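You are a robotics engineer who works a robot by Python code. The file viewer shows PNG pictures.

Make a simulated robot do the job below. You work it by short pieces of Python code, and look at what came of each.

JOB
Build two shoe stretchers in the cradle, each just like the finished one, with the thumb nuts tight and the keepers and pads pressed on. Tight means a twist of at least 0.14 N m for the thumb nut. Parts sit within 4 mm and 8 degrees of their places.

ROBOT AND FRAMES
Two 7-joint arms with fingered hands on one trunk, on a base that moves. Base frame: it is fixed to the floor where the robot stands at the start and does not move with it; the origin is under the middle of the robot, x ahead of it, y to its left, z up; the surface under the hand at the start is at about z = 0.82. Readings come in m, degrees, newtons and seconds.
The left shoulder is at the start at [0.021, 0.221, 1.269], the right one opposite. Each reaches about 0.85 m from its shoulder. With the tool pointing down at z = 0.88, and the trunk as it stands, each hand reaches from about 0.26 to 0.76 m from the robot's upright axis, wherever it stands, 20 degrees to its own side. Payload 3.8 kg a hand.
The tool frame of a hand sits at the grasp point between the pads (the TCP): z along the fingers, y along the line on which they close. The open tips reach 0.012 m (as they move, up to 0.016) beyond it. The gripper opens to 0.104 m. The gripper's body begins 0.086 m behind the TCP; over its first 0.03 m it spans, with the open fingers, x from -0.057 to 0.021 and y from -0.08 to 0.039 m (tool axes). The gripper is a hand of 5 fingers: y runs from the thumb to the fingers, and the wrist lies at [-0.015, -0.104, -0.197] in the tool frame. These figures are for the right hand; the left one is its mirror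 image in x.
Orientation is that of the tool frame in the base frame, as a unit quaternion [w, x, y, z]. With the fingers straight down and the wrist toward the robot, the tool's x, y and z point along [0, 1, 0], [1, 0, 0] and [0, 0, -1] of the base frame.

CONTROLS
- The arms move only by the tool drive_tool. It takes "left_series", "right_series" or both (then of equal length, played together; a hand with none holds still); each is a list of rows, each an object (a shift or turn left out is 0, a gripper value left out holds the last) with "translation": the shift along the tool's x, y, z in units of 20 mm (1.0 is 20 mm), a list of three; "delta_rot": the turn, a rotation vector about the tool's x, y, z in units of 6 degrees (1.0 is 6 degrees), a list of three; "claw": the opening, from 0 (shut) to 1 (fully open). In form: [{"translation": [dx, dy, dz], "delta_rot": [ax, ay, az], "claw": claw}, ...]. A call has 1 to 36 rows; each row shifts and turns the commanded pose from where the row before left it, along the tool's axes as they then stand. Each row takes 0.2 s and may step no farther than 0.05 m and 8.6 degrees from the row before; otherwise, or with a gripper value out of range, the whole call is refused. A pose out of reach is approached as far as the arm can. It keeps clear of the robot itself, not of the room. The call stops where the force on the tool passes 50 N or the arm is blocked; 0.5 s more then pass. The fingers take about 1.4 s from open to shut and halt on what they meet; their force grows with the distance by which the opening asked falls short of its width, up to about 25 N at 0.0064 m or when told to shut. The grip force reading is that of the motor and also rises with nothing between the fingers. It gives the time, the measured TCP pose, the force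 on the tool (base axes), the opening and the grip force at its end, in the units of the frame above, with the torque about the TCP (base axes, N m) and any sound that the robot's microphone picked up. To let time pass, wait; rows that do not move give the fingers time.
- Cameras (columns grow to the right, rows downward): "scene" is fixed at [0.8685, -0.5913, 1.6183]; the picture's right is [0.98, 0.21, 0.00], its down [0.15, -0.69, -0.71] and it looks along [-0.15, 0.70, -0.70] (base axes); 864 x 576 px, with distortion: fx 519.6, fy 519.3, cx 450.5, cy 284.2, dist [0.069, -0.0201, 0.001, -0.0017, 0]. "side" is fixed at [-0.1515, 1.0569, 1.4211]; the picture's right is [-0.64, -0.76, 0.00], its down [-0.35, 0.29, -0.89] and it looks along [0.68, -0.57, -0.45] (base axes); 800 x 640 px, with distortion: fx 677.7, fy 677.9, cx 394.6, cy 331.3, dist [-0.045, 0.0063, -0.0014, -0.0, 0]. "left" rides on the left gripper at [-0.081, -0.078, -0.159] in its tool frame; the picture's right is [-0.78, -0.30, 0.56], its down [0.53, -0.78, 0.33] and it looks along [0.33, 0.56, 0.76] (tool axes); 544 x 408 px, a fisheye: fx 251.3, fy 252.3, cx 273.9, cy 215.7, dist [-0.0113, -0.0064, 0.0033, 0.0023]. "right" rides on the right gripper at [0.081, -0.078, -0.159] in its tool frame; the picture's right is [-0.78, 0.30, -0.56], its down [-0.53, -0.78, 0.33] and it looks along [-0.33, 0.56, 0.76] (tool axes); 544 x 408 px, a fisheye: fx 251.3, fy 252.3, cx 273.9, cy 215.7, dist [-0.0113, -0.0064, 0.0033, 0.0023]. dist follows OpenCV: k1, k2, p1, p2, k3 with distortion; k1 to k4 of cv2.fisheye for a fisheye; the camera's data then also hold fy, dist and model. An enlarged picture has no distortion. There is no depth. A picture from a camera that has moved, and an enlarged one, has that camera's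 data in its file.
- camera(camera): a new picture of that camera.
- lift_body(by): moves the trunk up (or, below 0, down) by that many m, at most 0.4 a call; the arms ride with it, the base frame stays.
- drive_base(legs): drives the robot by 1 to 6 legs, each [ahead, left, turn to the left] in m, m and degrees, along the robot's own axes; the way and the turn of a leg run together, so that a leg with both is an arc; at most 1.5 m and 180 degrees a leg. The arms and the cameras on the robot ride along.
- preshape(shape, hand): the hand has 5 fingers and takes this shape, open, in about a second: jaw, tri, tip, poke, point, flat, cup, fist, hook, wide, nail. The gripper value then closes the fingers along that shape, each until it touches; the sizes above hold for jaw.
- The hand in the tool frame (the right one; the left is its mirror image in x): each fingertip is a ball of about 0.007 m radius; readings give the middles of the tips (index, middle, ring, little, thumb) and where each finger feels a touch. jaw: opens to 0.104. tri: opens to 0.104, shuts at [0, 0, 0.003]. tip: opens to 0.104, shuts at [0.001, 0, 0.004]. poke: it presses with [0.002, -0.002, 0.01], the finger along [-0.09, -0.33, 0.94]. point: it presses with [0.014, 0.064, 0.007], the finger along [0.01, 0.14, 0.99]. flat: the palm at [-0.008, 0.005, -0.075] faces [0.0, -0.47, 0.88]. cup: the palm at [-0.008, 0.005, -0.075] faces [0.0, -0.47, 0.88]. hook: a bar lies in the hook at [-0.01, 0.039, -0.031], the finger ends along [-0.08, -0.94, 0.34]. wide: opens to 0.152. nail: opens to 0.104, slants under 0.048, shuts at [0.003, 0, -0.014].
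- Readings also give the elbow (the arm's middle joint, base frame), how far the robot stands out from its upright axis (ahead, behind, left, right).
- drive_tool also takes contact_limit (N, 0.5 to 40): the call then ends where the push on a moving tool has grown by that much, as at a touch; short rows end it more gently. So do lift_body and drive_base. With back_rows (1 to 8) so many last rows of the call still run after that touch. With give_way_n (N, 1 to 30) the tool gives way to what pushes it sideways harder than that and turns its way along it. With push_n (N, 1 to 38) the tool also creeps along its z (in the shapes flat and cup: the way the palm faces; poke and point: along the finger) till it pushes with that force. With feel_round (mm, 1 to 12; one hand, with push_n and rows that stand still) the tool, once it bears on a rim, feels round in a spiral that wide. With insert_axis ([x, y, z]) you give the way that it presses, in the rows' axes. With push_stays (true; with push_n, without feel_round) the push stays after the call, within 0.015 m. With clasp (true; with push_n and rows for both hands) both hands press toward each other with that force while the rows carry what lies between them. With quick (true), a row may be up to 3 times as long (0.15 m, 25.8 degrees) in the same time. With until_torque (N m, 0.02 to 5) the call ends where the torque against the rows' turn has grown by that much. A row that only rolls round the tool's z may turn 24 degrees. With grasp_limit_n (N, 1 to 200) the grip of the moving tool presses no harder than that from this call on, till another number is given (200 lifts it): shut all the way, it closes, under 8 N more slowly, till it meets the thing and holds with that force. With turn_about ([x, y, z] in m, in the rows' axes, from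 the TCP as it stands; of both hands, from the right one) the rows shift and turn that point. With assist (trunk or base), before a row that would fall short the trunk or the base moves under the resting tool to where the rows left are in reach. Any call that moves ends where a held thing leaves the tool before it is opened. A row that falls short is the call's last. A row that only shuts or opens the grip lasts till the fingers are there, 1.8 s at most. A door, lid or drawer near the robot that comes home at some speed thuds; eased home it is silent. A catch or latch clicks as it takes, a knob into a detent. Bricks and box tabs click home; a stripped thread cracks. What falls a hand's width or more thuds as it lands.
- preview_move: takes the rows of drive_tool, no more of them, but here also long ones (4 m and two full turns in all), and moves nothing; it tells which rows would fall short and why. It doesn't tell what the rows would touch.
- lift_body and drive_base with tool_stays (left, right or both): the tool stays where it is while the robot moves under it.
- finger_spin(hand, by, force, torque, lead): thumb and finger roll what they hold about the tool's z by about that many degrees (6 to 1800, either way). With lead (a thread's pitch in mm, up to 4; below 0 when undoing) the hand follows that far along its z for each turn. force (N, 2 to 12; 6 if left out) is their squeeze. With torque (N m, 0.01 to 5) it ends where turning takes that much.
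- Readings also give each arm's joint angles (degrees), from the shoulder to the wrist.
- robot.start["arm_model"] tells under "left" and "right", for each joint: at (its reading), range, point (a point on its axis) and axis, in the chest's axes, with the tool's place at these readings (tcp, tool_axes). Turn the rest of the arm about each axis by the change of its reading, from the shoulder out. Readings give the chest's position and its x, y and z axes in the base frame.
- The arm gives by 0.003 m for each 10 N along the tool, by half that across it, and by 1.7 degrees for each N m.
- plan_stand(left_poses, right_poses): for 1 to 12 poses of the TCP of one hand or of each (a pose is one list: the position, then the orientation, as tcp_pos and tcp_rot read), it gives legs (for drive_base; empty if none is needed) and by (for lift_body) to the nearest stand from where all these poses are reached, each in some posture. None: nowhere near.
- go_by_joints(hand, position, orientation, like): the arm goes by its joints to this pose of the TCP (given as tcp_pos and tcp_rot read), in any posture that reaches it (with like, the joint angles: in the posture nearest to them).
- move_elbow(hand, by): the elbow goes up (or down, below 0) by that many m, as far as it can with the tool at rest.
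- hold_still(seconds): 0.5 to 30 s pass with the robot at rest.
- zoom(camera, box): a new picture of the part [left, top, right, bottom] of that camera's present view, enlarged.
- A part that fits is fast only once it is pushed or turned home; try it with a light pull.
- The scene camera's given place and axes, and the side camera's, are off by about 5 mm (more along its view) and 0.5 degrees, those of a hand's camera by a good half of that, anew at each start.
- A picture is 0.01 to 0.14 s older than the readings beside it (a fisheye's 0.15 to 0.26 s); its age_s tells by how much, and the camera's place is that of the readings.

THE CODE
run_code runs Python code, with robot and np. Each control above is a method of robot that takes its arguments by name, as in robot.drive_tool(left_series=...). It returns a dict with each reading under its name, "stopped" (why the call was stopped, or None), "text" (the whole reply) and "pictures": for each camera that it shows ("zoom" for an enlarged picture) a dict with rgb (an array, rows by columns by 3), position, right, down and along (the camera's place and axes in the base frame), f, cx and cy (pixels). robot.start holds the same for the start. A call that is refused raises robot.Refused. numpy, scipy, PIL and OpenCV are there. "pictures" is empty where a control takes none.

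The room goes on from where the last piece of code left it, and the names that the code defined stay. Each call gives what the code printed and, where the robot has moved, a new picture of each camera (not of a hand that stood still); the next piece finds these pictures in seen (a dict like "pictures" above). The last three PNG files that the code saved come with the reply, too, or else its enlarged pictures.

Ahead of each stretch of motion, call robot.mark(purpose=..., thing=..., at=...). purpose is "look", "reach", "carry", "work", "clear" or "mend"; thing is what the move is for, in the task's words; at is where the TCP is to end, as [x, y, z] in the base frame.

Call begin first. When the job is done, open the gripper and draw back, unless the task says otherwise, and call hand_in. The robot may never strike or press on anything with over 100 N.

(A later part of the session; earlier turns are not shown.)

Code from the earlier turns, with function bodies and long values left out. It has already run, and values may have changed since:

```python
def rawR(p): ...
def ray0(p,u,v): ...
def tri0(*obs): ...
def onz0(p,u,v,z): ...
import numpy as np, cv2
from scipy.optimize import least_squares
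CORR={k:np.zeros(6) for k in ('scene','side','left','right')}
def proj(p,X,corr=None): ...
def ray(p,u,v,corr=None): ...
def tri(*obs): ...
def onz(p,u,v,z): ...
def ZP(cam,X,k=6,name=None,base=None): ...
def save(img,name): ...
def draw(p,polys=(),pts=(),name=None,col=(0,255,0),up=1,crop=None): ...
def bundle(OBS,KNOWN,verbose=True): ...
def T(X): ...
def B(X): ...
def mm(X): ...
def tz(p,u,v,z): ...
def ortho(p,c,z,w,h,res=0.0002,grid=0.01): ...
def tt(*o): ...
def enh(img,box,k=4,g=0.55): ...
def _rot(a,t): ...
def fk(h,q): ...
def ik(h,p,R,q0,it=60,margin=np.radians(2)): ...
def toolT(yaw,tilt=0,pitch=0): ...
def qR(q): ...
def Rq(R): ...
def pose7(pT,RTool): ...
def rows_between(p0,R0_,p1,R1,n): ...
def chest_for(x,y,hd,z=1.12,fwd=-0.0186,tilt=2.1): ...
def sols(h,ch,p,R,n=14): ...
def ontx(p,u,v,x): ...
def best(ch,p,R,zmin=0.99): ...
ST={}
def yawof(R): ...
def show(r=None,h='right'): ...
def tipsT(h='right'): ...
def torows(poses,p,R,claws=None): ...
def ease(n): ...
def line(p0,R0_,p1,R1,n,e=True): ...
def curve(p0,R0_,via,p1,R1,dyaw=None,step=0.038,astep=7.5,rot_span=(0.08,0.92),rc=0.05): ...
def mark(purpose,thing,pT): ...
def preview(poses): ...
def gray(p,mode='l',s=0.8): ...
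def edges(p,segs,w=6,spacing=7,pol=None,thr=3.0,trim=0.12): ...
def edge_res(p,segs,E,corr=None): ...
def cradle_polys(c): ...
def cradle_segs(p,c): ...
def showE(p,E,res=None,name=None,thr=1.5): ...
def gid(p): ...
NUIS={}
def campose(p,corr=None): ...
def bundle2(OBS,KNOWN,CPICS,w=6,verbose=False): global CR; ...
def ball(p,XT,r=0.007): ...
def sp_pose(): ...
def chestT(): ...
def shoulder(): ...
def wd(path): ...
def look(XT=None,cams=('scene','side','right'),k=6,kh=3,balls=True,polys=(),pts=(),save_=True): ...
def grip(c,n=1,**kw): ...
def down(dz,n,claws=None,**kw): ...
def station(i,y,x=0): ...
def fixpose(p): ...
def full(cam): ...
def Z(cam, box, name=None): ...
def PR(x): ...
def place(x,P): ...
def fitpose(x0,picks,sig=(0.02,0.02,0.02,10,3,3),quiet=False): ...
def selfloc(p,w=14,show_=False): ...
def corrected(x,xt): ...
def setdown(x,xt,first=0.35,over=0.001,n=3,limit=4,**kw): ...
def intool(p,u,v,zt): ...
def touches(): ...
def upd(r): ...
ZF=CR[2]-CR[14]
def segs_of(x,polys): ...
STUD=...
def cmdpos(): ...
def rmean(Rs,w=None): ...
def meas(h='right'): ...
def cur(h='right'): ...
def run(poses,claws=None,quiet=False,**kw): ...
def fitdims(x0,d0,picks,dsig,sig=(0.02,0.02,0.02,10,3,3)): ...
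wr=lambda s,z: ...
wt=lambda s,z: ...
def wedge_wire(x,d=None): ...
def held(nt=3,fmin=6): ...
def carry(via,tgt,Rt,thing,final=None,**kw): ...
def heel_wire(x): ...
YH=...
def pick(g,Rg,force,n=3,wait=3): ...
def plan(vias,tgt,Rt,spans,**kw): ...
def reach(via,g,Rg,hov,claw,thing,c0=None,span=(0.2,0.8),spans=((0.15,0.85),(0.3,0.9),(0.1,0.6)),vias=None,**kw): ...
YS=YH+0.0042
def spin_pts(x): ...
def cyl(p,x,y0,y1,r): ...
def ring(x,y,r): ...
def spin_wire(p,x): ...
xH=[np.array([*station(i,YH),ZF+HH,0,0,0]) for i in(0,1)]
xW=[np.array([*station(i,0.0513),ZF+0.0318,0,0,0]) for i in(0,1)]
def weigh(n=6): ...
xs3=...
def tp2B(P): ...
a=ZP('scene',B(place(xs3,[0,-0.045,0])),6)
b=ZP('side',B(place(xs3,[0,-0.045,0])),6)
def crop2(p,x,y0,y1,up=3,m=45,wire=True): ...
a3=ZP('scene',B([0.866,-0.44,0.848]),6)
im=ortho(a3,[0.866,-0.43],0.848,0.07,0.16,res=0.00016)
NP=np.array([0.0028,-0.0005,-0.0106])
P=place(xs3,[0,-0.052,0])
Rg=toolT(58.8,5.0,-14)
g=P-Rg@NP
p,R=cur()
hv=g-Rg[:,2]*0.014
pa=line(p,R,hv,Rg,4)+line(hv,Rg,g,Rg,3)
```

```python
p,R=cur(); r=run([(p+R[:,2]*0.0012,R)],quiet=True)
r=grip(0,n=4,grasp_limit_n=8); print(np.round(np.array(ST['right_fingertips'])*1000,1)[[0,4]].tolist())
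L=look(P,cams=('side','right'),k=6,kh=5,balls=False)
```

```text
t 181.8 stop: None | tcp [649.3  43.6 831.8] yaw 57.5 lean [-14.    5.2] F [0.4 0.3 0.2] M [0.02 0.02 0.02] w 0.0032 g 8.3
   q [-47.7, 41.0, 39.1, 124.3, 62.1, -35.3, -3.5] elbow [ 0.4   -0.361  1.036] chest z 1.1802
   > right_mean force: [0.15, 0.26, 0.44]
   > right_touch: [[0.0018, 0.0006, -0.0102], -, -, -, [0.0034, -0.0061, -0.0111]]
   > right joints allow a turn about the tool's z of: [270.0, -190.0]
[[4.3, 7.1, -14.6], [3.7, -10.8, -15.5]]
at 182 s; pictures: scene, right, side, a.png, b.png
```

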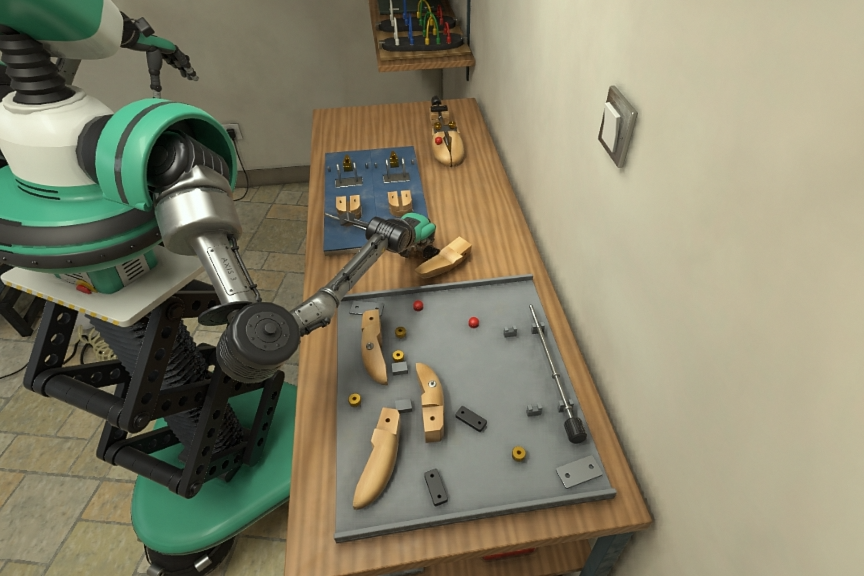

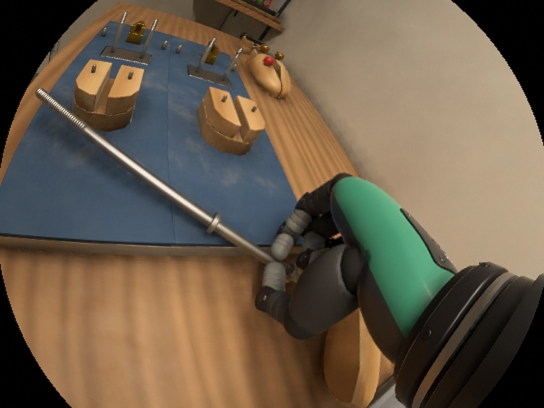

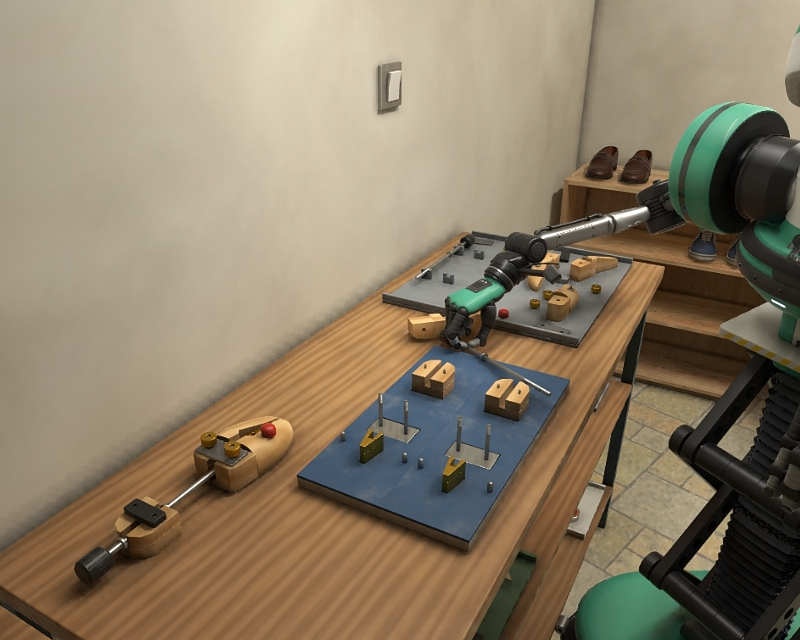

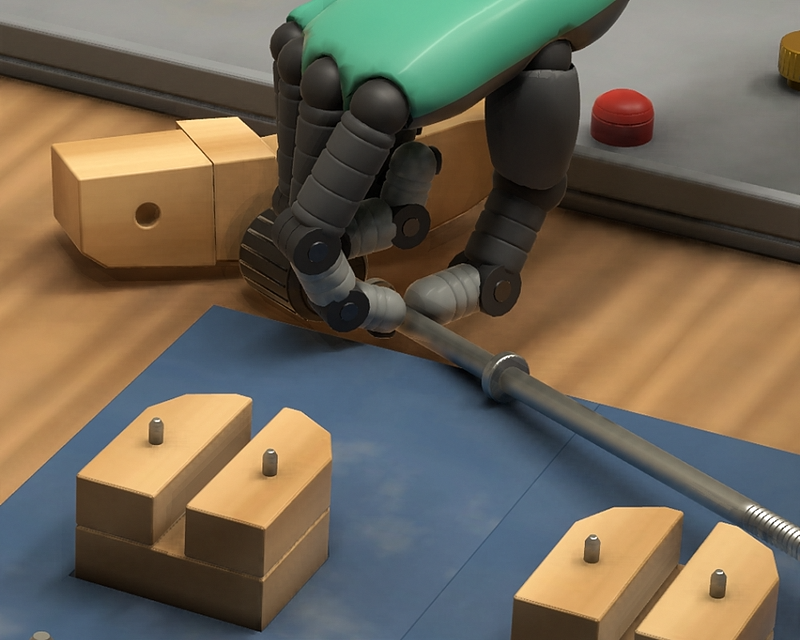

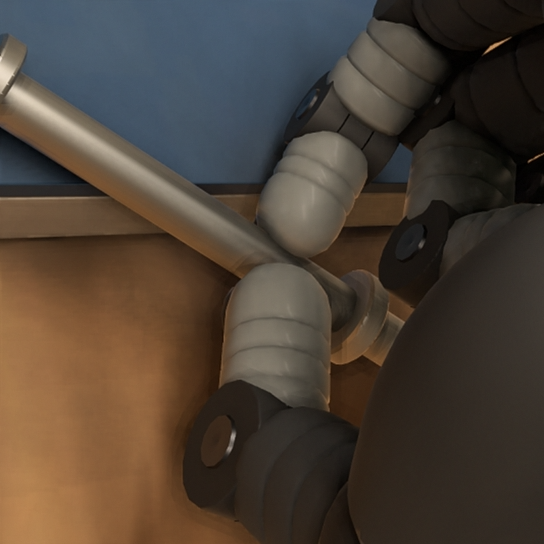

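```python
p,R=cur(); d=np.array([-0.855,0.518,0])
up=line(p,R,p+[0,0,0.014]+0.003*d,R,3)
r=run(up+[up[-1]]*2); print(np.round(np.array(ST['right_fingertips'])*1000,1)[[0,4]].tolist())
xe=xs3.copy(); xe[:3]+=[0.003*d[0],0.003*d[1],0.014]
L=look([0.60,0.07,0.86],cams=('scene','side','right'),k=3.2,kh=1.6,balls=False,pts=spin_pts(xe))
```

```text
t 182.9 stop: None | tcp [647.1  44.8 845.7] yaw 57.5 lean [-14.    5.2] F [ 0.4 -0.4 -1.8] M [0.02 0.02 0.01] w 0.0023 g 8.1
   q [-47.9, 40.9, 41.1, 126.1, 62.1, -37.2, -2.2] elbow [ 0.397 -0.362  1.036] chest z 1.1801
   > right_mean force: [0.22, 0.45, -0.83]
   > right_touch: [[0.0021, 0.0009, -0.0096], -, -, -, [0.0021, -0.0061, -0.0109]]
   > right joints allow a turn about the tool's z of: [270.0, -190.0]
[[4.2, 5.9, -13.8], [3.3, -10.8, -14.9]]
at 183 s; pictures: scene, right, side, a.png, b.png, c.png
```

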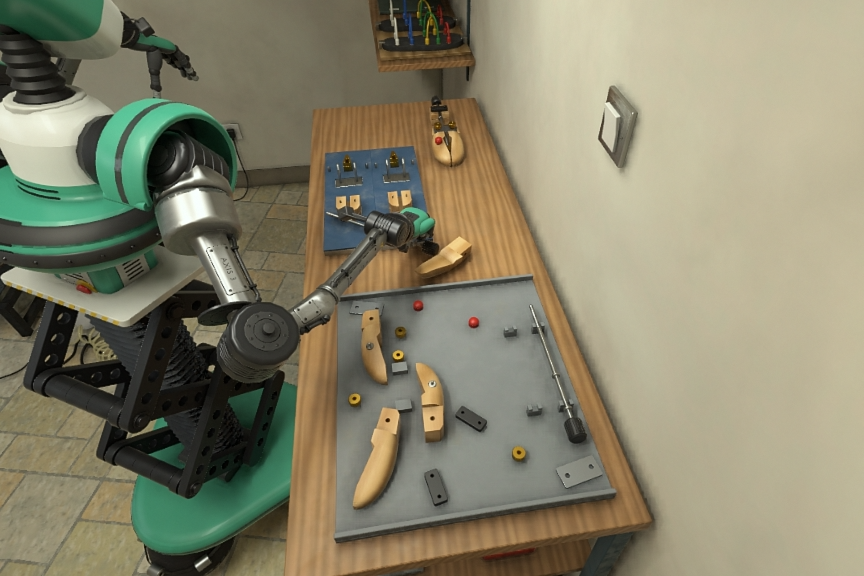

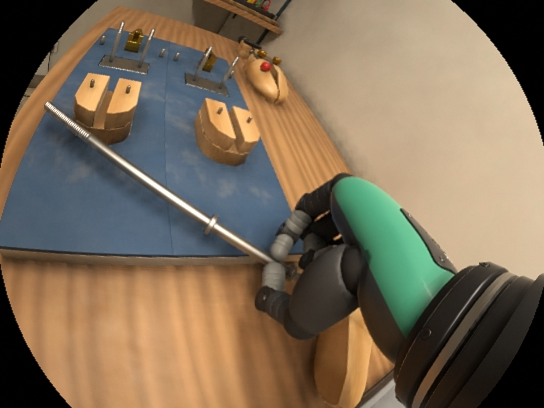

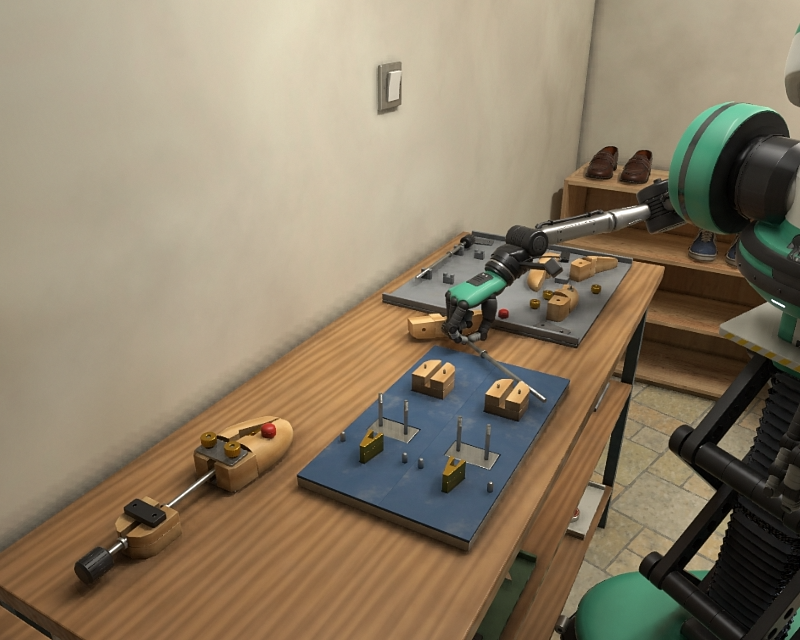

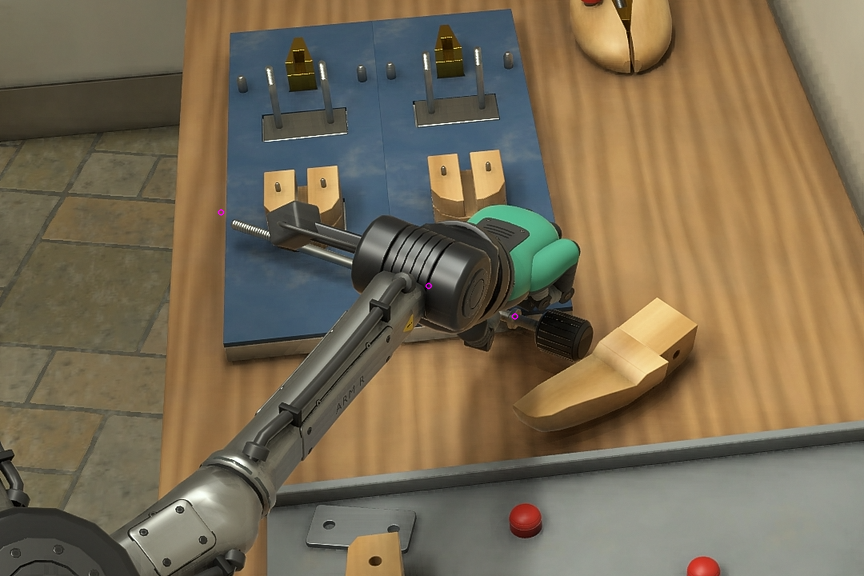

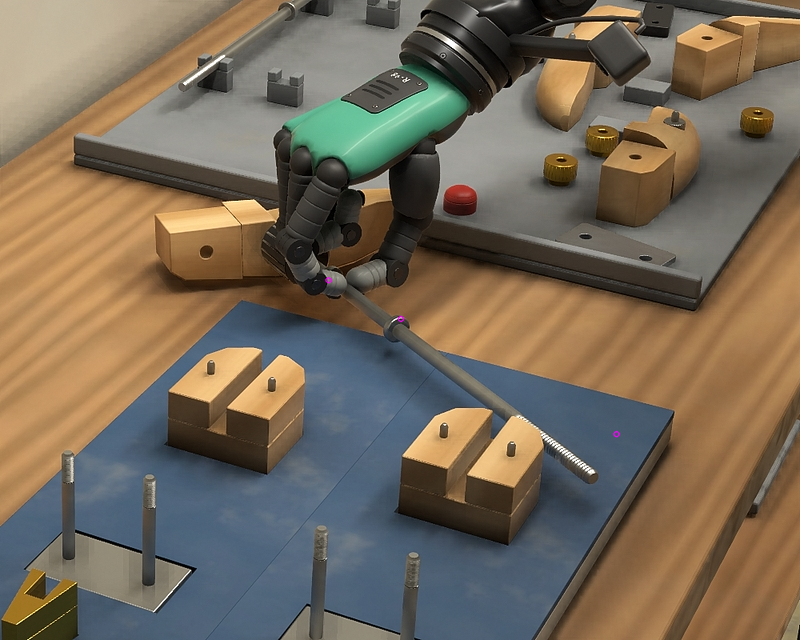

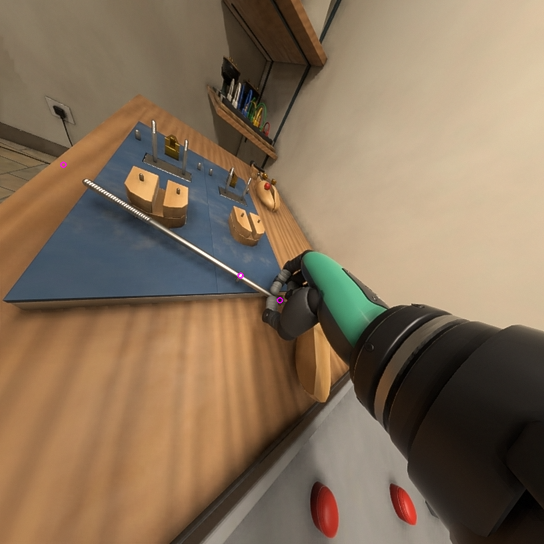

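```python
a,b,c=L['scene'],L['side'],L['right']
xs4=fitpose(xe,[(a,[0,0.1702,0],233,223),(b,[0,0.1702,0],592,478),(b,[0,0,0],396,329),(c,[0,0.1702,0],85,181),(c,[0,0,0],239,279),(a,[0,-0.124,0],588,343)],sig=(0.03,0.03,0.03,20,10,0.01))
print(mm(place(xs4,[[0,y,0] for y in(0.1702,0,-0.052,-0.068,-0.124)])))
p,R=cur(); print('in tool',mm((place(xs4,[[0,y,0] for y in(0.1702,0,-0.052,-0.068,-0.124)])-p)@R))
b=ZP('side',B(place(xs4,[0,0.15,0])),6); draw(b,spin_wire(b,xs4),name='a.png')
b=ZP('side',B(place(xs4,[0,-0.05,0])),6); draw(b,[],name='b.png')
a=ZP('scene',B(place(xs4,[0,-0.07,0])),6); draw(a,[],name='c.png')
```

```text
pose [600.2  72.7 855.2] [55.67  1.78 -0.  ] res [-0.2  0.2  1.5 -2.6 -0.2  1.4  2.9  3.3 -0.3 -2.8 -3.  -0.7]
[[459.7 168.7 860.5]
 [600.2  72.7 855.2]
 [643.1  43.4 853.6]
 [656.3  34.4 853.1]
 [702.5   2.8 851.4]]
in tool [[224.8   7.3   6.9]
 [ 55.2   0.7  -4.7]
 [  3.3  -1.3  -8.2]
 [-12.6  -1.9  -9.3]
 [-68.4  -4.1 -13.1]]
at 183 s; pictures: a.png, b.png, c.png
```

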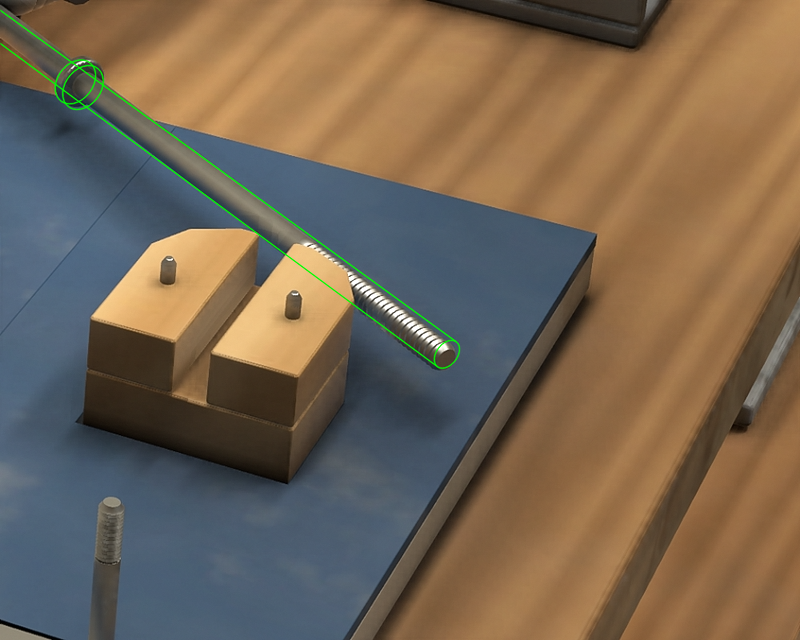

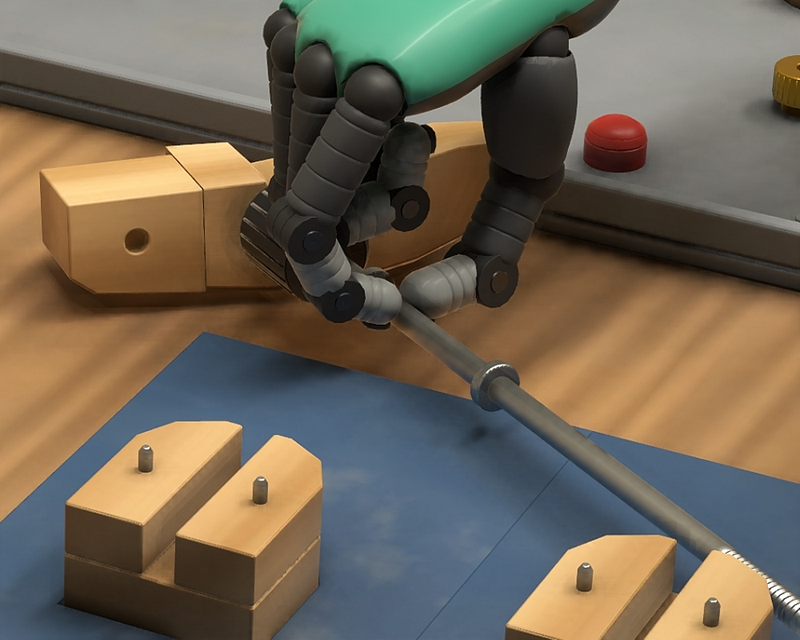

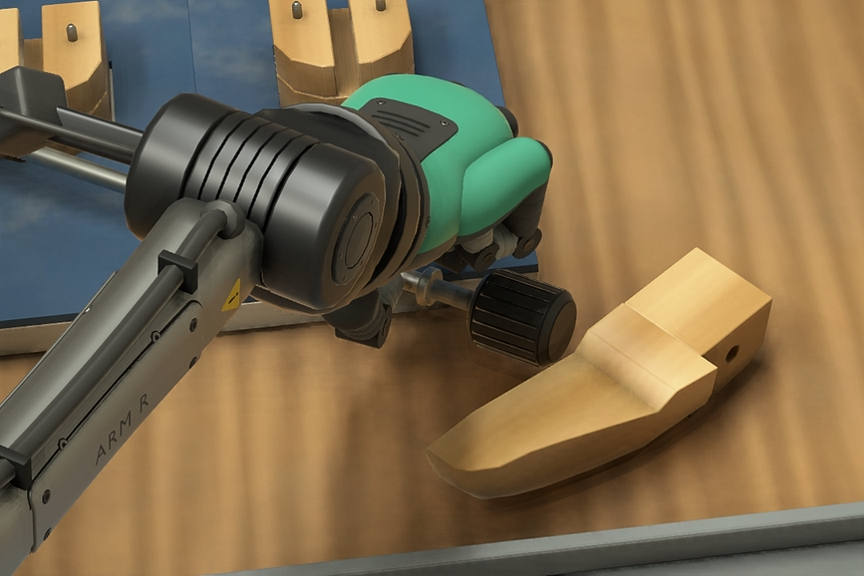

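```python
p,R=cur()
Rt=toolT(1.5,2.0,0); pin=np.array([0.0033,-0.0015,-0.009])
Pt=np.r_[station(1,YS-0.052),ZF+0.024+0.030]; tgt=Pt-Rt@pin
v1=p+[0,0,0.062]
path=curve(p,R,[v1,np.array([tgt[0],tgt[1]-0.03,v1[2]-0.004])],tgt,Rt,step=0.014,astep=5,rot_span=(0.24,0.8),rc=0.025)
S=(place(xs4,[[0,y,0] for y in(0.1702,0.1,0,-0.108)])-p)@R
for q,Rq_ in path: print(mm(q+S@Rq_.T).astype(int).tolist())
print(wd(path)); preview(path)
```

```text
[[459, 168, 863], [517, 129, 861], [600, 72, 858], [689, 11, 855]]
[[459, 168, 867], [517, 129, 865], [600, 72, 862], [689, 11, 859]]
[[459, 168, 872], [517, 129, 870], [600, 72, 867], [689, 11, 864]]
[[459, 168, 878], [517, 129, 875], [600, 72, 872], [689, 11, 869]]
[[459, 168, 884], [517, 129, 881], [600, 72, 878], [689, 11, 875]]
[[459, 168, 890], [517, 129, 888], [600, 72, 885], [689, 11, 881]]
[[459, 168, 897], [517, 129, 895], [600, 72, 892], [689, 11, 888]]
[[461, 172, 904], [519, 131, 902], [600, 74, 899], [688, 11, 896]]
[[471, 188, 910], [525, 144, 908], [602, 80, 906], [685, 11, 903]]
[[483, 207, 915], [533, 158, 913], [605, 88, 911], [682, 13, 909]]
[[495, 227, 917], [541, 174, 916], [607, 99, 914], [678, 18, 913]]
[[509, 247, 916], [550, 191, 916], [610, 110, 915], [674, 24, 914]]
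[[523, 266, 915], [560, 207, 915], [613, 122, 914], [670, 30, 914]]
[[539, 284, 913], [571, 221, 913], [616, 132, 914], [665, 36, 914]]
[[555, 300, 912], [582, 235, 912], [620, 143, 913], [661, 43, 914]]
[[572, 315, 910], [593, 248, 911], [623, 153, 912], [656, 50, 914]]
[[589, 328, 909], [605, 260, 910], [627, 162, 912], [651, 57, 914]]
[[605, 339, 907], [616, 270, 908], [631, 171, 911], [647, 64, 913]]
[[622, 349, 904], [627, 279, 906], [635, 179, 909], [643, 71, 912]]
[[638, 356, 901], [638, 286, 903], [638, 186, 907], [638, 78, 910]]
[[641, 363, 898], [640, 293, 901], [639, 193, 904], [637, 85, 908]]
[[641, 369, 895], [640, 298, 898], [639, 199, 901], [637, 91, 905]]
[[641, 374, 892], [640, 303, 895], [639, 204, 898], [637, 96, 901]]
[[641, 378, 889], [640, 308, 891], [639, 208, 895], [637, 100, 898]]
[[641, 382, 886], [640, 312, 888], [639, 212, 892], [637, 104, 895]]
[[641, 385, 884], [640, 315, 886], [639, 215, 889], [637, 107, 893]]
[[641, 388, 882], [640, 318, 884], [639, 218, 887], [637, 110, 891]]
[0.33 0.33 0.33 0.33 0.32 0.32 0.32 0.31 0.3  0.29 0.29 0.28 0.28 0.28 0.29 0.29 0.3  0.31 0.32 0.33 0.34 0.34 0.35 0.35 0.35 0.36 0.36]
preview(27): every row is in reach
at 183 s; pictures: scene, side
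```

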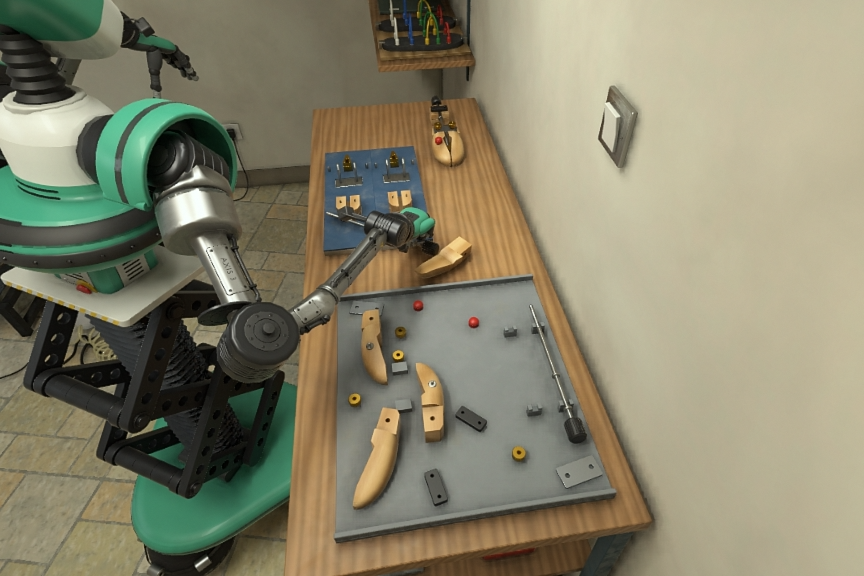

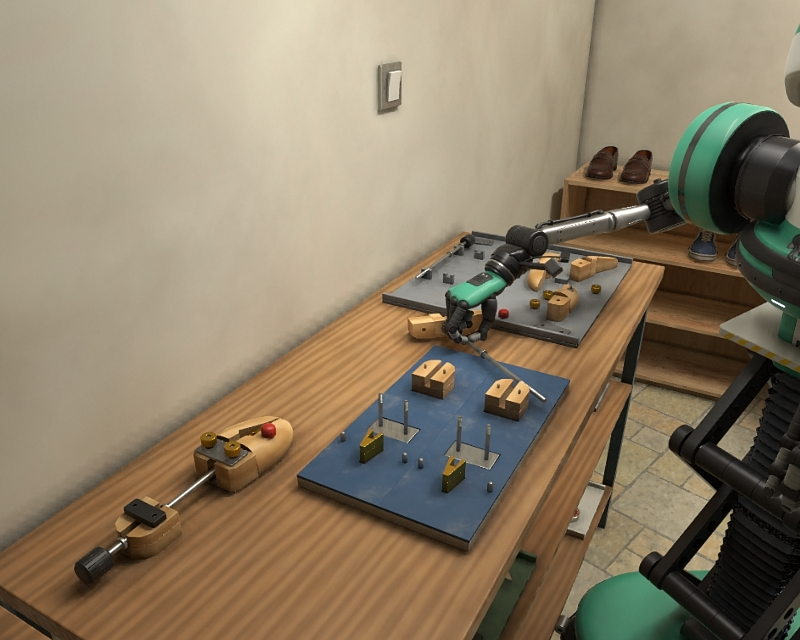

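```python
p,R=cur()
Rt=toolT(2.0,5.0,0)
Pt=np.r_[station(1,YS-0.052),ZF+0.024+0.036]; tgt=Pt-Rt@pin
v1=p+[0,0,0.066]
path=curve(p,R,[v1,np.array([tgt[0],tgt[1]-0.03,v1[2]])],tgt,Rt,step=0.016,astep=5.5,rot_span=(0.24,0.8),rc=0.025)
print([mm(q+S[0]@Rq_.T).astype(int).tolist() for q,Rq_ in path][10:])
r=preview(path)
if 'every row' in r['text']:
    mark('carry','spindle',np.r_[tgt[:2],ZF+0.031]); r=run(path)
    p,R=cur(); E=p+S@R.T; print(mm(E))
    L=look([0.638,0.26,0.885],k=3.0,kh=1.6,balls=False,pts=E)
```

```text
[[514, 252, 925], [530, 273, 925], [548, 292, 925], [566, 310, 925], [585, 325, 925], [604, 338, 924], [622, 349, 922], [639, 358, 920], [639, 365, 916], [639, 371, 913], [639, 377, 909], [639, 381, 905], [639, 385, 902], [639, 388, 899]]
preview(24): every row is in reach
t 188.0 stop: None | tcp [640.2 163.9 887. ] yaw 2.0 lean [0. 5.] F [ 0.8  0.6 -1.4] M [ 0.01 -0.   -0.01] w 0.0022 g 7.8
   q [16.4, 54.6, -14.8, 122.5, 20.8, -99.9, 85.1] elbow [ 0.538 -0.194  1.008] chest z 1.1794
   > right_touch: [[0.0015, 0.0008, -0.0104], -, -, -, [0.0025, -0.0061, -0.0114]]
   > right joints allow a turn about the tool's z of: [20.0, -100.0]
[[639.6 388.6 899.8]
 [639.4 318.4 898.4]
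 [639.  218.4 896.5]
 [638.6 110.5 894.4]]
at 188 s; pictures: scene, right, side, a.png, b.png, c.png
```

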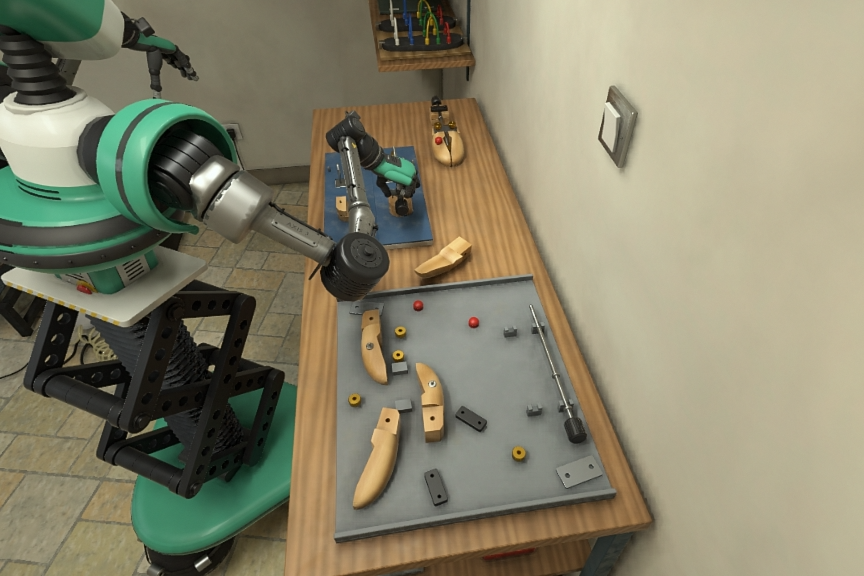

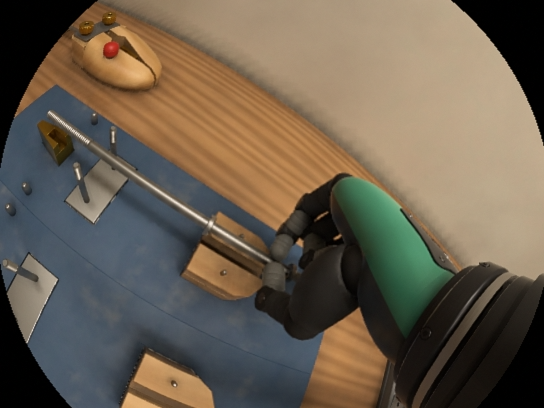

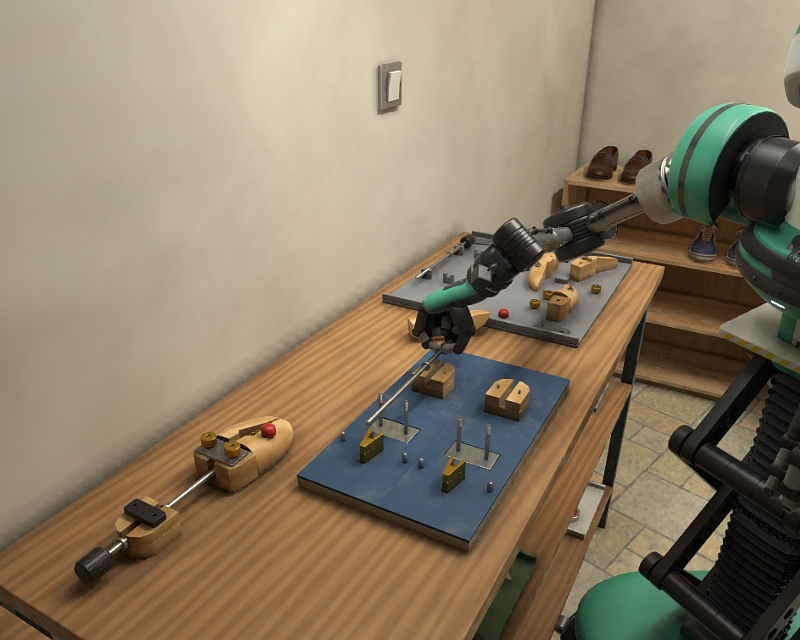

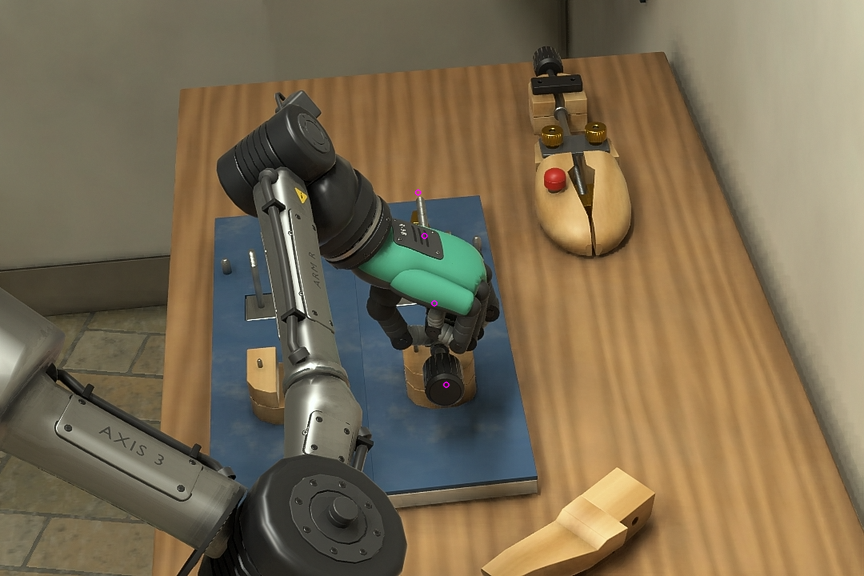

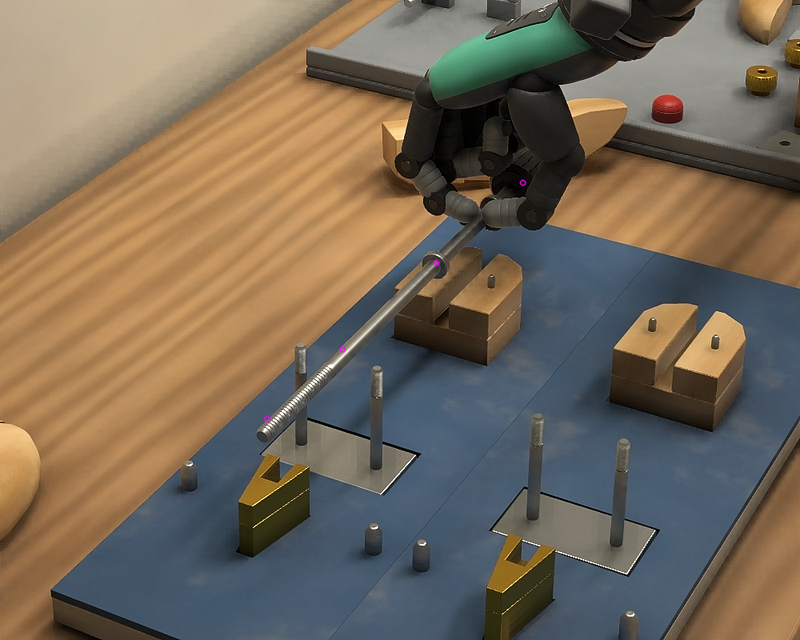

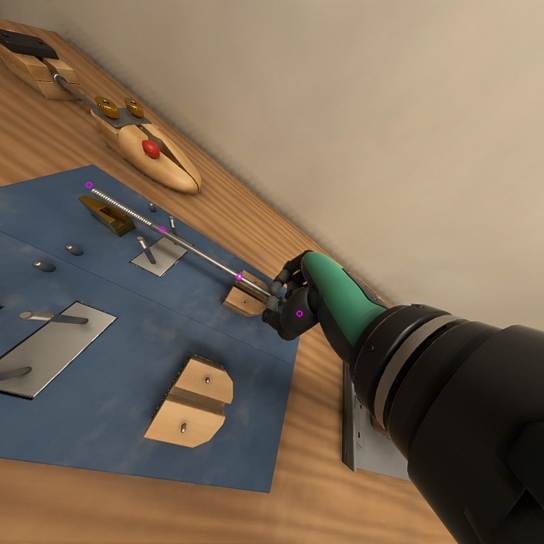

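```python
xe=np.r_[0.639,0.2184,0.8955,0,-0.8,0]
A=ZP('scene',B([0.639,0.25,0.89]),6); Bz=ZP('side',B([0.639,0.30,0.885]),6); C=ZP('right',B([0.639,0.215,0.885]),5)
def pan(p,items,up=4,m=50):
    ims=[]
    for X in items:
        u,v=proj(p,B(X)); l,t=int(u-m),int(v-m); print('crop origin',l,t)
        im=np.zeros((2*m,2*m,3),np.uint8); src=p['rgb'][max(t,0):t+2*m,max(l,0):l+2*m]; im[max(-t,0):max(-t,0)+src.shape[0],max(-l,0):max(-l,0)+src.shape[1]]=src
        im=cv2.resize(im,None,fx=up,fy=up,interpolation=cv2.INTER_CUBIC)
        for k in range(0,2*m,10):
            cv2.line(im,(int((k+.5)*up),0),(int((k+.5)*up),6),(255,255,0),1); cv2.line(im,(0,int((k+.5)*up)),(6,int((k+.5)*up)),(255,255,0),1)
        ims.append(im); PANS.append((p,l,t,up,2*m*up))
    return np.hstack(ims)
PANS=[]
E=place(xe,[[0,0.1702,0],[0,0,0],[0,-0.124,0]])
save(np.vstack([pan(A,[E[0],E[2]]),pan(Bz,[E[0],E[1]])]),'a.png'); save(C['rgb'],'b.png')
print(xH,xW,YS,YH)
```

```text
crop origin 351 57
crop origin 412 446
crop origin 163 423
crop origin 501 86
[array([0.513 , 0.2138, 0.8713, 0.    , 0.    , 0.    ]), array([0.6382, 0.2138, 0.8713, 0.    , 0.    , 0.    ])] [array([0.513 , 0.3739, 0.8681, 0.    , 0.    , 0.    ]), array([0.6382, 0.3739, 0.8681, 0.    , 0.    , 0.    ])] -0.10453993708176068 -0.10873993708176068
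at 188 s; pictures: a.png, b.png
```

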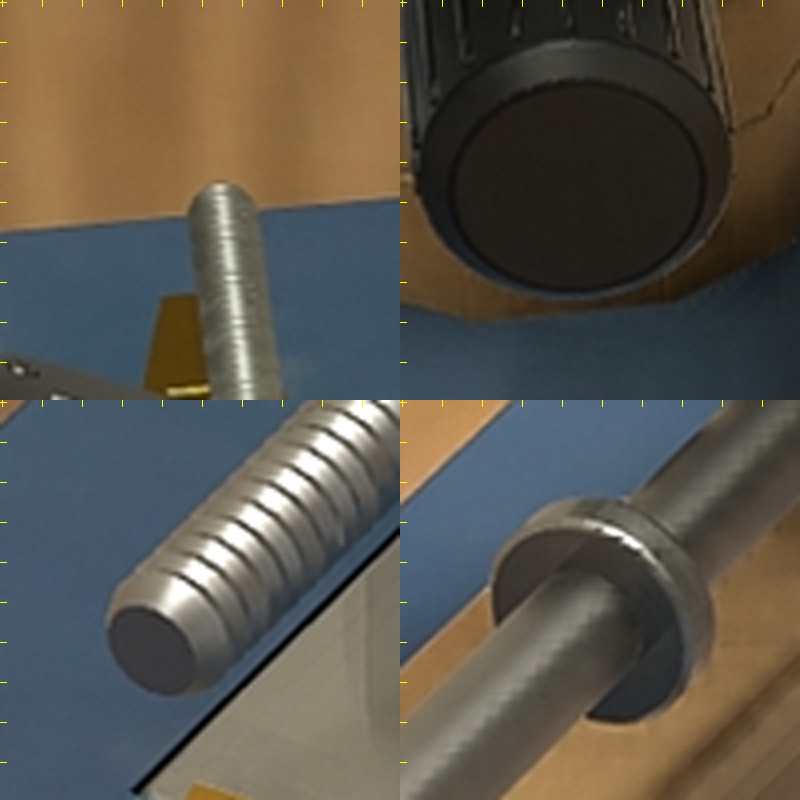

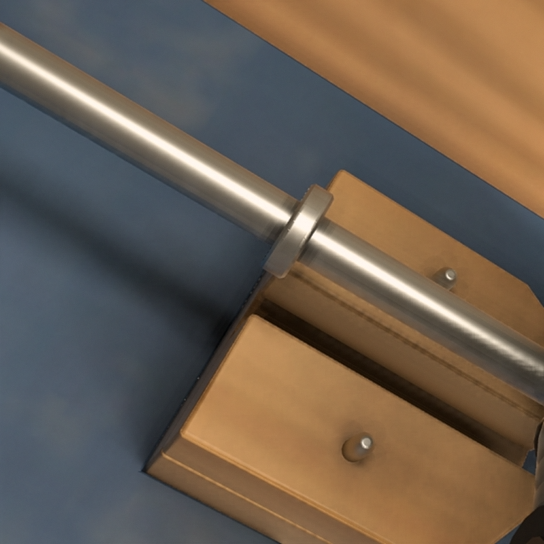

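```python
open('lib11.py','w').write('''
PANS=[]
def pan(items,up=4,m=50,cols=2,name='a.png',polys=None):
    """items: (picture, bench point); crops side by side; pk(u,v) maps back"""
    PANS.clear(); ims=[]
    for p,X in items:
        u,v=proj(p,B(X)); l,t=int(u-m),int(v-m)
        im=np.zeros((2*m,2*m,3),np.uint8); src=p['rgb'][max(t,0):max(t+2*m,0),max(l,0):max(l+2*m,0)]
        im[max(-t,0):max(-t,0)+src.shape[0],max(-l,0):max(-l,0)+src.shape[1]]=src
        im=cv2.resize(im,None,fx=up,fy=up,interpolation=cv2.INTER_CUBIC)
        if polys is not None:
            for P in (polys(p) if callable(polys) else polys):
                cv2.polylines(im,[np.round(((proj(p,np.array(P))-[l,t]+0.5)*up-0.5)*16).astype(np.int32)],False,(0,255,0),1,cv2.LINE_AA,4)
        ims.append(im); PANS.append((p,l,t,up,2*m*up,cols))
    while len(ims)%cols: ims.append(np.zeros_like(ims[0]))
    save(np.vstack([np.hstack(ims[i:i+cols]) for i in range(0,len(ims),cols)]),name)
def pk(u,v):
    s,cols=PANS[0][4:]; p,l,t,up,_,_=PANS[int(v//s)*cols+int(u//s)]
    return p,l+(u%s+0.5)/up-0.5,t+(v%s+0.5)/up-0.5
def pp(P,u,v):
    p,a,b=pk(u,v); return (p,P,a,b)
''')
old=[(p_,l,t,up,s,2) for p_,l,t,up,s in PANS]; exec(open('lib11.py').read()); PANS+=old
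xs5=fitpose(xe,[pp([0,0.1702,0],222,202),pp([0,-0.124,0],580,186),pp([0,0.1702,0],152,651),pp([0,0,0],603.5,610.5)],sig=(0.03,0.03,0.03,20,10,0.01))
print(mm(place(xs5,[[0,y,0] for y in(0.1702,0,-0.052,-0.068,-0.124)])))
print('hand cam: collar',proj(C,B(xs5[:3])),'seen 298,230; pins',proj(C,B(place(xH[1],[[0.017,-0.0256,0.0073],[-0.017,-0.0256,0.0073]]))),'seen 449,274 365,441')
print('target collar',mm(station(1,YS)))
p,R=cur(); print('in tool',mm((place(xs5,[[0,y,0] for y in(0.1702,0,-0.052,-0.068,-0.124)])-p)@R))
pan([(Bz,xH[1][:3]+[0,-0.02,0]),(Bz,xW[1][:3]+[0,0.015,0])],up=3,m=110,polys=heel_wire(xH[1])+wedge_wire(xW[1]))
```

```text
pose [638.6 220.2 895.5] [-0.84 -1.56 -0.  ] res [ 0.1  2.1 -1.  -1.7  1.1 -2.  -1.7  2. ]
[[641.1 390.3 890.9]
 [638.6 220.2 895.5]
 [637.8 168.2 896.9]
 [637.6 152.2 897.4]
 [636.8  96.2 898.9]]
hand cam: collar [285.7927 224.2699] seen 298,230; pins [[459.5853 278.3255]
 [378.7364 446.2677]] seen 449,274 365,441
target collar [638.2 218. ]
in tool [[225.7   8.8  15.9]
 [ 56.8   0.4  -3.5]
 [  5.2  -2.2  -9.5]
 [-10.6  -3.  -11.3]
 [-66.2  -5.8 -17.7]]
at 188 s; pictures: a.png
```

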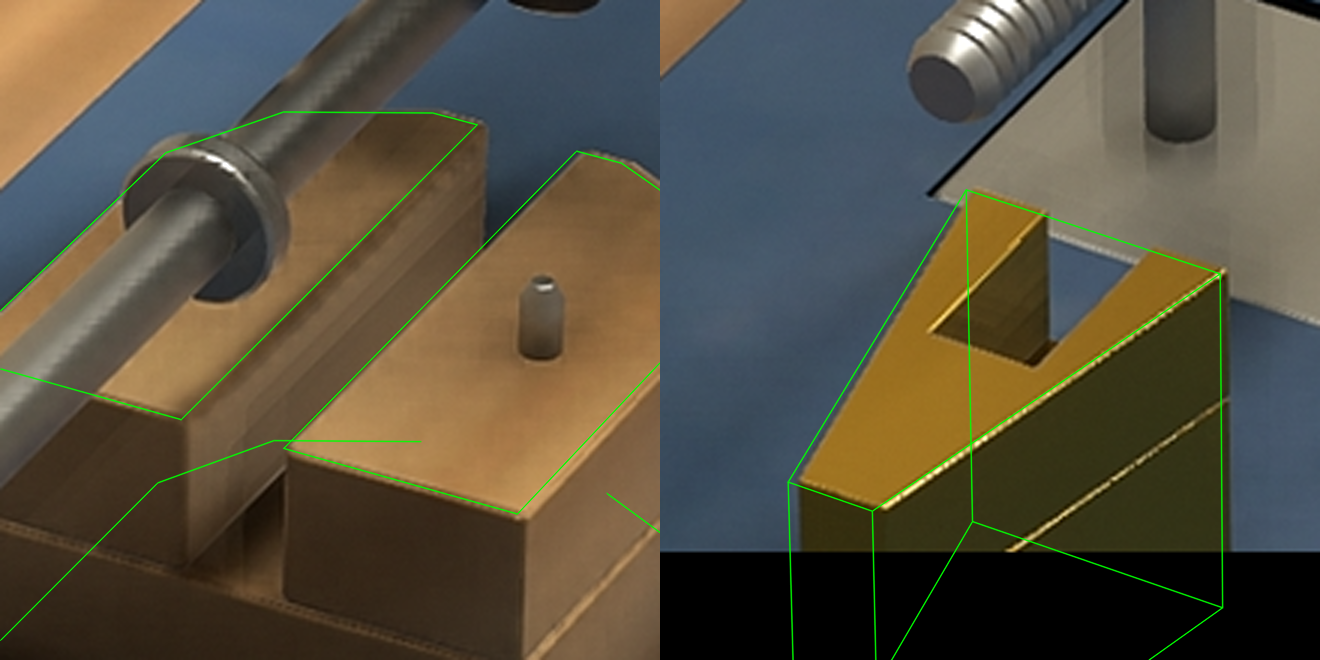

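```python
def anchor(p,known,sr=0.3,sp=0.002):
    """known: (bench point,u,v): re-locate a hand picture"""
    g=gid(p)
    def res(n):
        Cc=dict(CORR); Cc[g]=n; return np.concatenate([proj(p,B(P),Cc)-[u,v] for P,u,v in known]+[n[:3]/np.radians(sr),n[3:]/sp])
    s=least_squares(res,np.zeros(6),x_scale=0.001); NUIS[g]=s.x; print('anchor',np.round(np.degrees(s.x[:3]),2),mm(s.x[3:]),'res',np.round(s.fun[:-6],1))
H=lambda *P:place(xH[1],P)
anchor(C,[(H(0.0275,0,0),342,169),(H(-0.0275,0,0),179,437),(H(-0.005,0,0),252,313),(H(0.017,-0.0256,0.0073),449,274),(H(-0.017,-0.0256,0.0073),365,441)])
xs5,dd=fitdims(xs5,[0.1702,-0.124],[(q[0],(lambda d,k=k:[0,d[k],0]) if k is not None else (lambda d:[0,0,0]),q[1],q[2]) for q,k in [((A,351+222/4,57+202/4),0),((A,412+180/4,446+186/4),1),((Bz,163+152/4,423+251/4),0),((Bz,501+203.5/4,86+210.5/4),None),((C,298,230),None)]],[0.002,0.003],sig=(0.03,0.03,0.03,20,10,0.01))
print(mm(place(xs5,[[0,y,0] for y in(dd[0],0,-0.052,-0.068,dd[1])])))
draw(C,heel_wire(xH[1])+spin_wire(C,xs5),name='a.png',up=2);
```

```text
anchor [-0.08 -0.11 -0.23] [1.9 0.6 2. ] res [-2.3 -0.1  0.5 -3.2 -0.4  1.7  0.8 -0.1  1.2  1.9]
pose [639.5 216.1 894.1] [-0.58 -1.14 -0.  ] dims [ 174.7 -118.2] res [ 0.1  1.6  2.8  0.  -1.1 -0.8  1.6 -1.5 -1.6  0.6]
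[[641.3 390.7 890.6]
 [639.5 216.1 894.1]
 [639.  164.1 895.2]
 [638.9 148.1 895.5]
 [638.4  97.9 896.5]]
at 188 s; pictures: a.png
```

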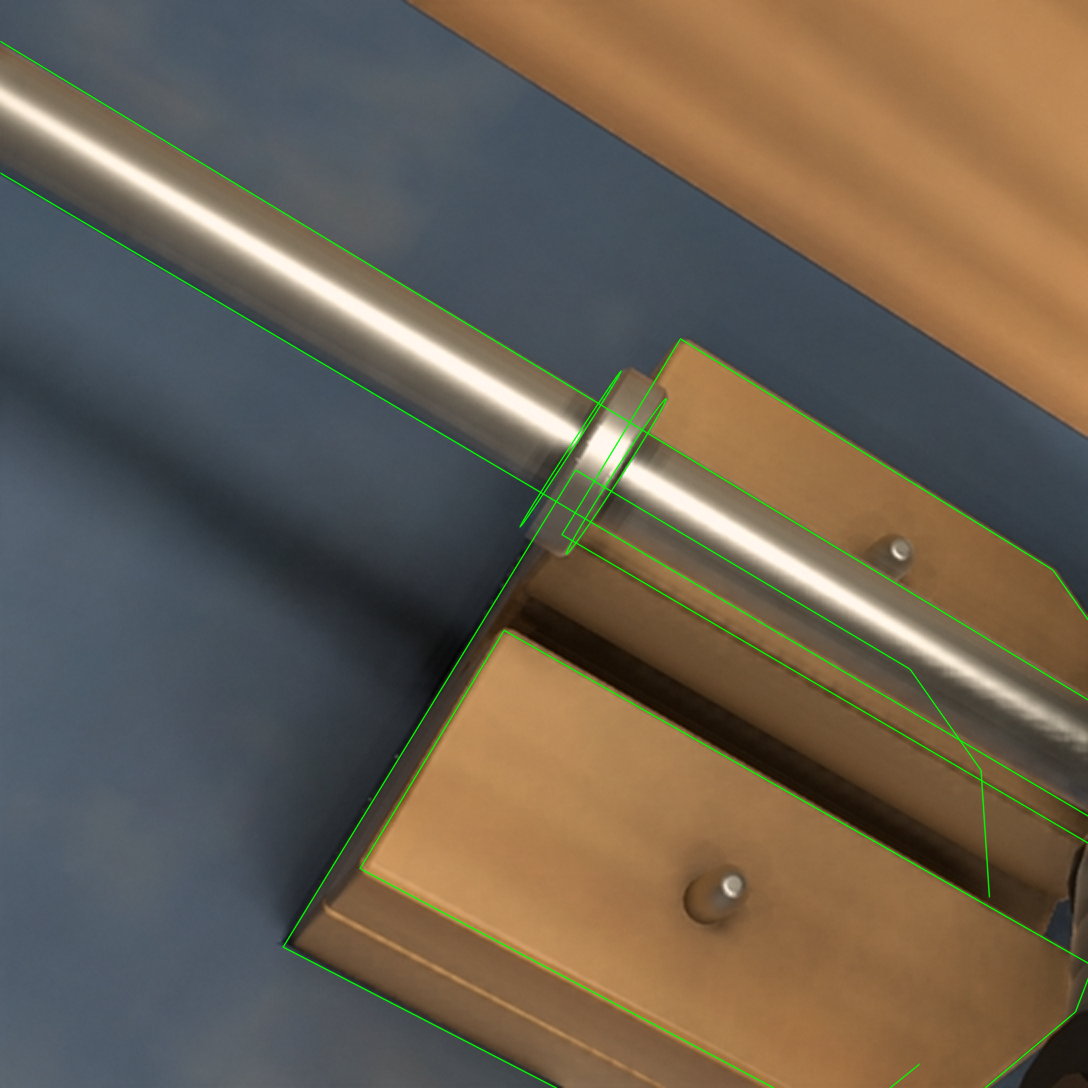

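```python
C2=ZP('right',B([0.640,0.375,0.875]),6)
print(gid(C2)==gid(C), mm(T(campose(C2)[0])))
draw(C2,wedge_wire(xW[1])+spin_wire(C2,xs5),[B(s) for s in np.array(STUD).reshape(-1,3)] if np.array(STUD).size==12 else [],name='a.png',up=2)
print(tt((A,351+222/4,57+202/4),(Bz,163+152/4,423+251/4)))
print(tt((Bz,501+203.5/4,86+210.5/4),(C,298,230)))
pan([(A,[0.6385,0.15,0.89])],up=4,m=130,cols=1,name='b.png',polys=lambda p:spin_wire(p,xs5)+heel_wire(xH[1]))
pan([(Bz,[0.639,0.20,0.89])],up=4,m=130,cols=1,name='c.png',polys=lambda p:spin_wire(p,xs5))
```

```text
True [ 563.   225.3 1052.3]
(array([641.1, 391.2, 891. ]), [0.32, 0.32])
(array([640.1, 215.9, 893.4]), [0.01, 0.01])
at 188 s; pictures: a.png, b.png, c.png
```

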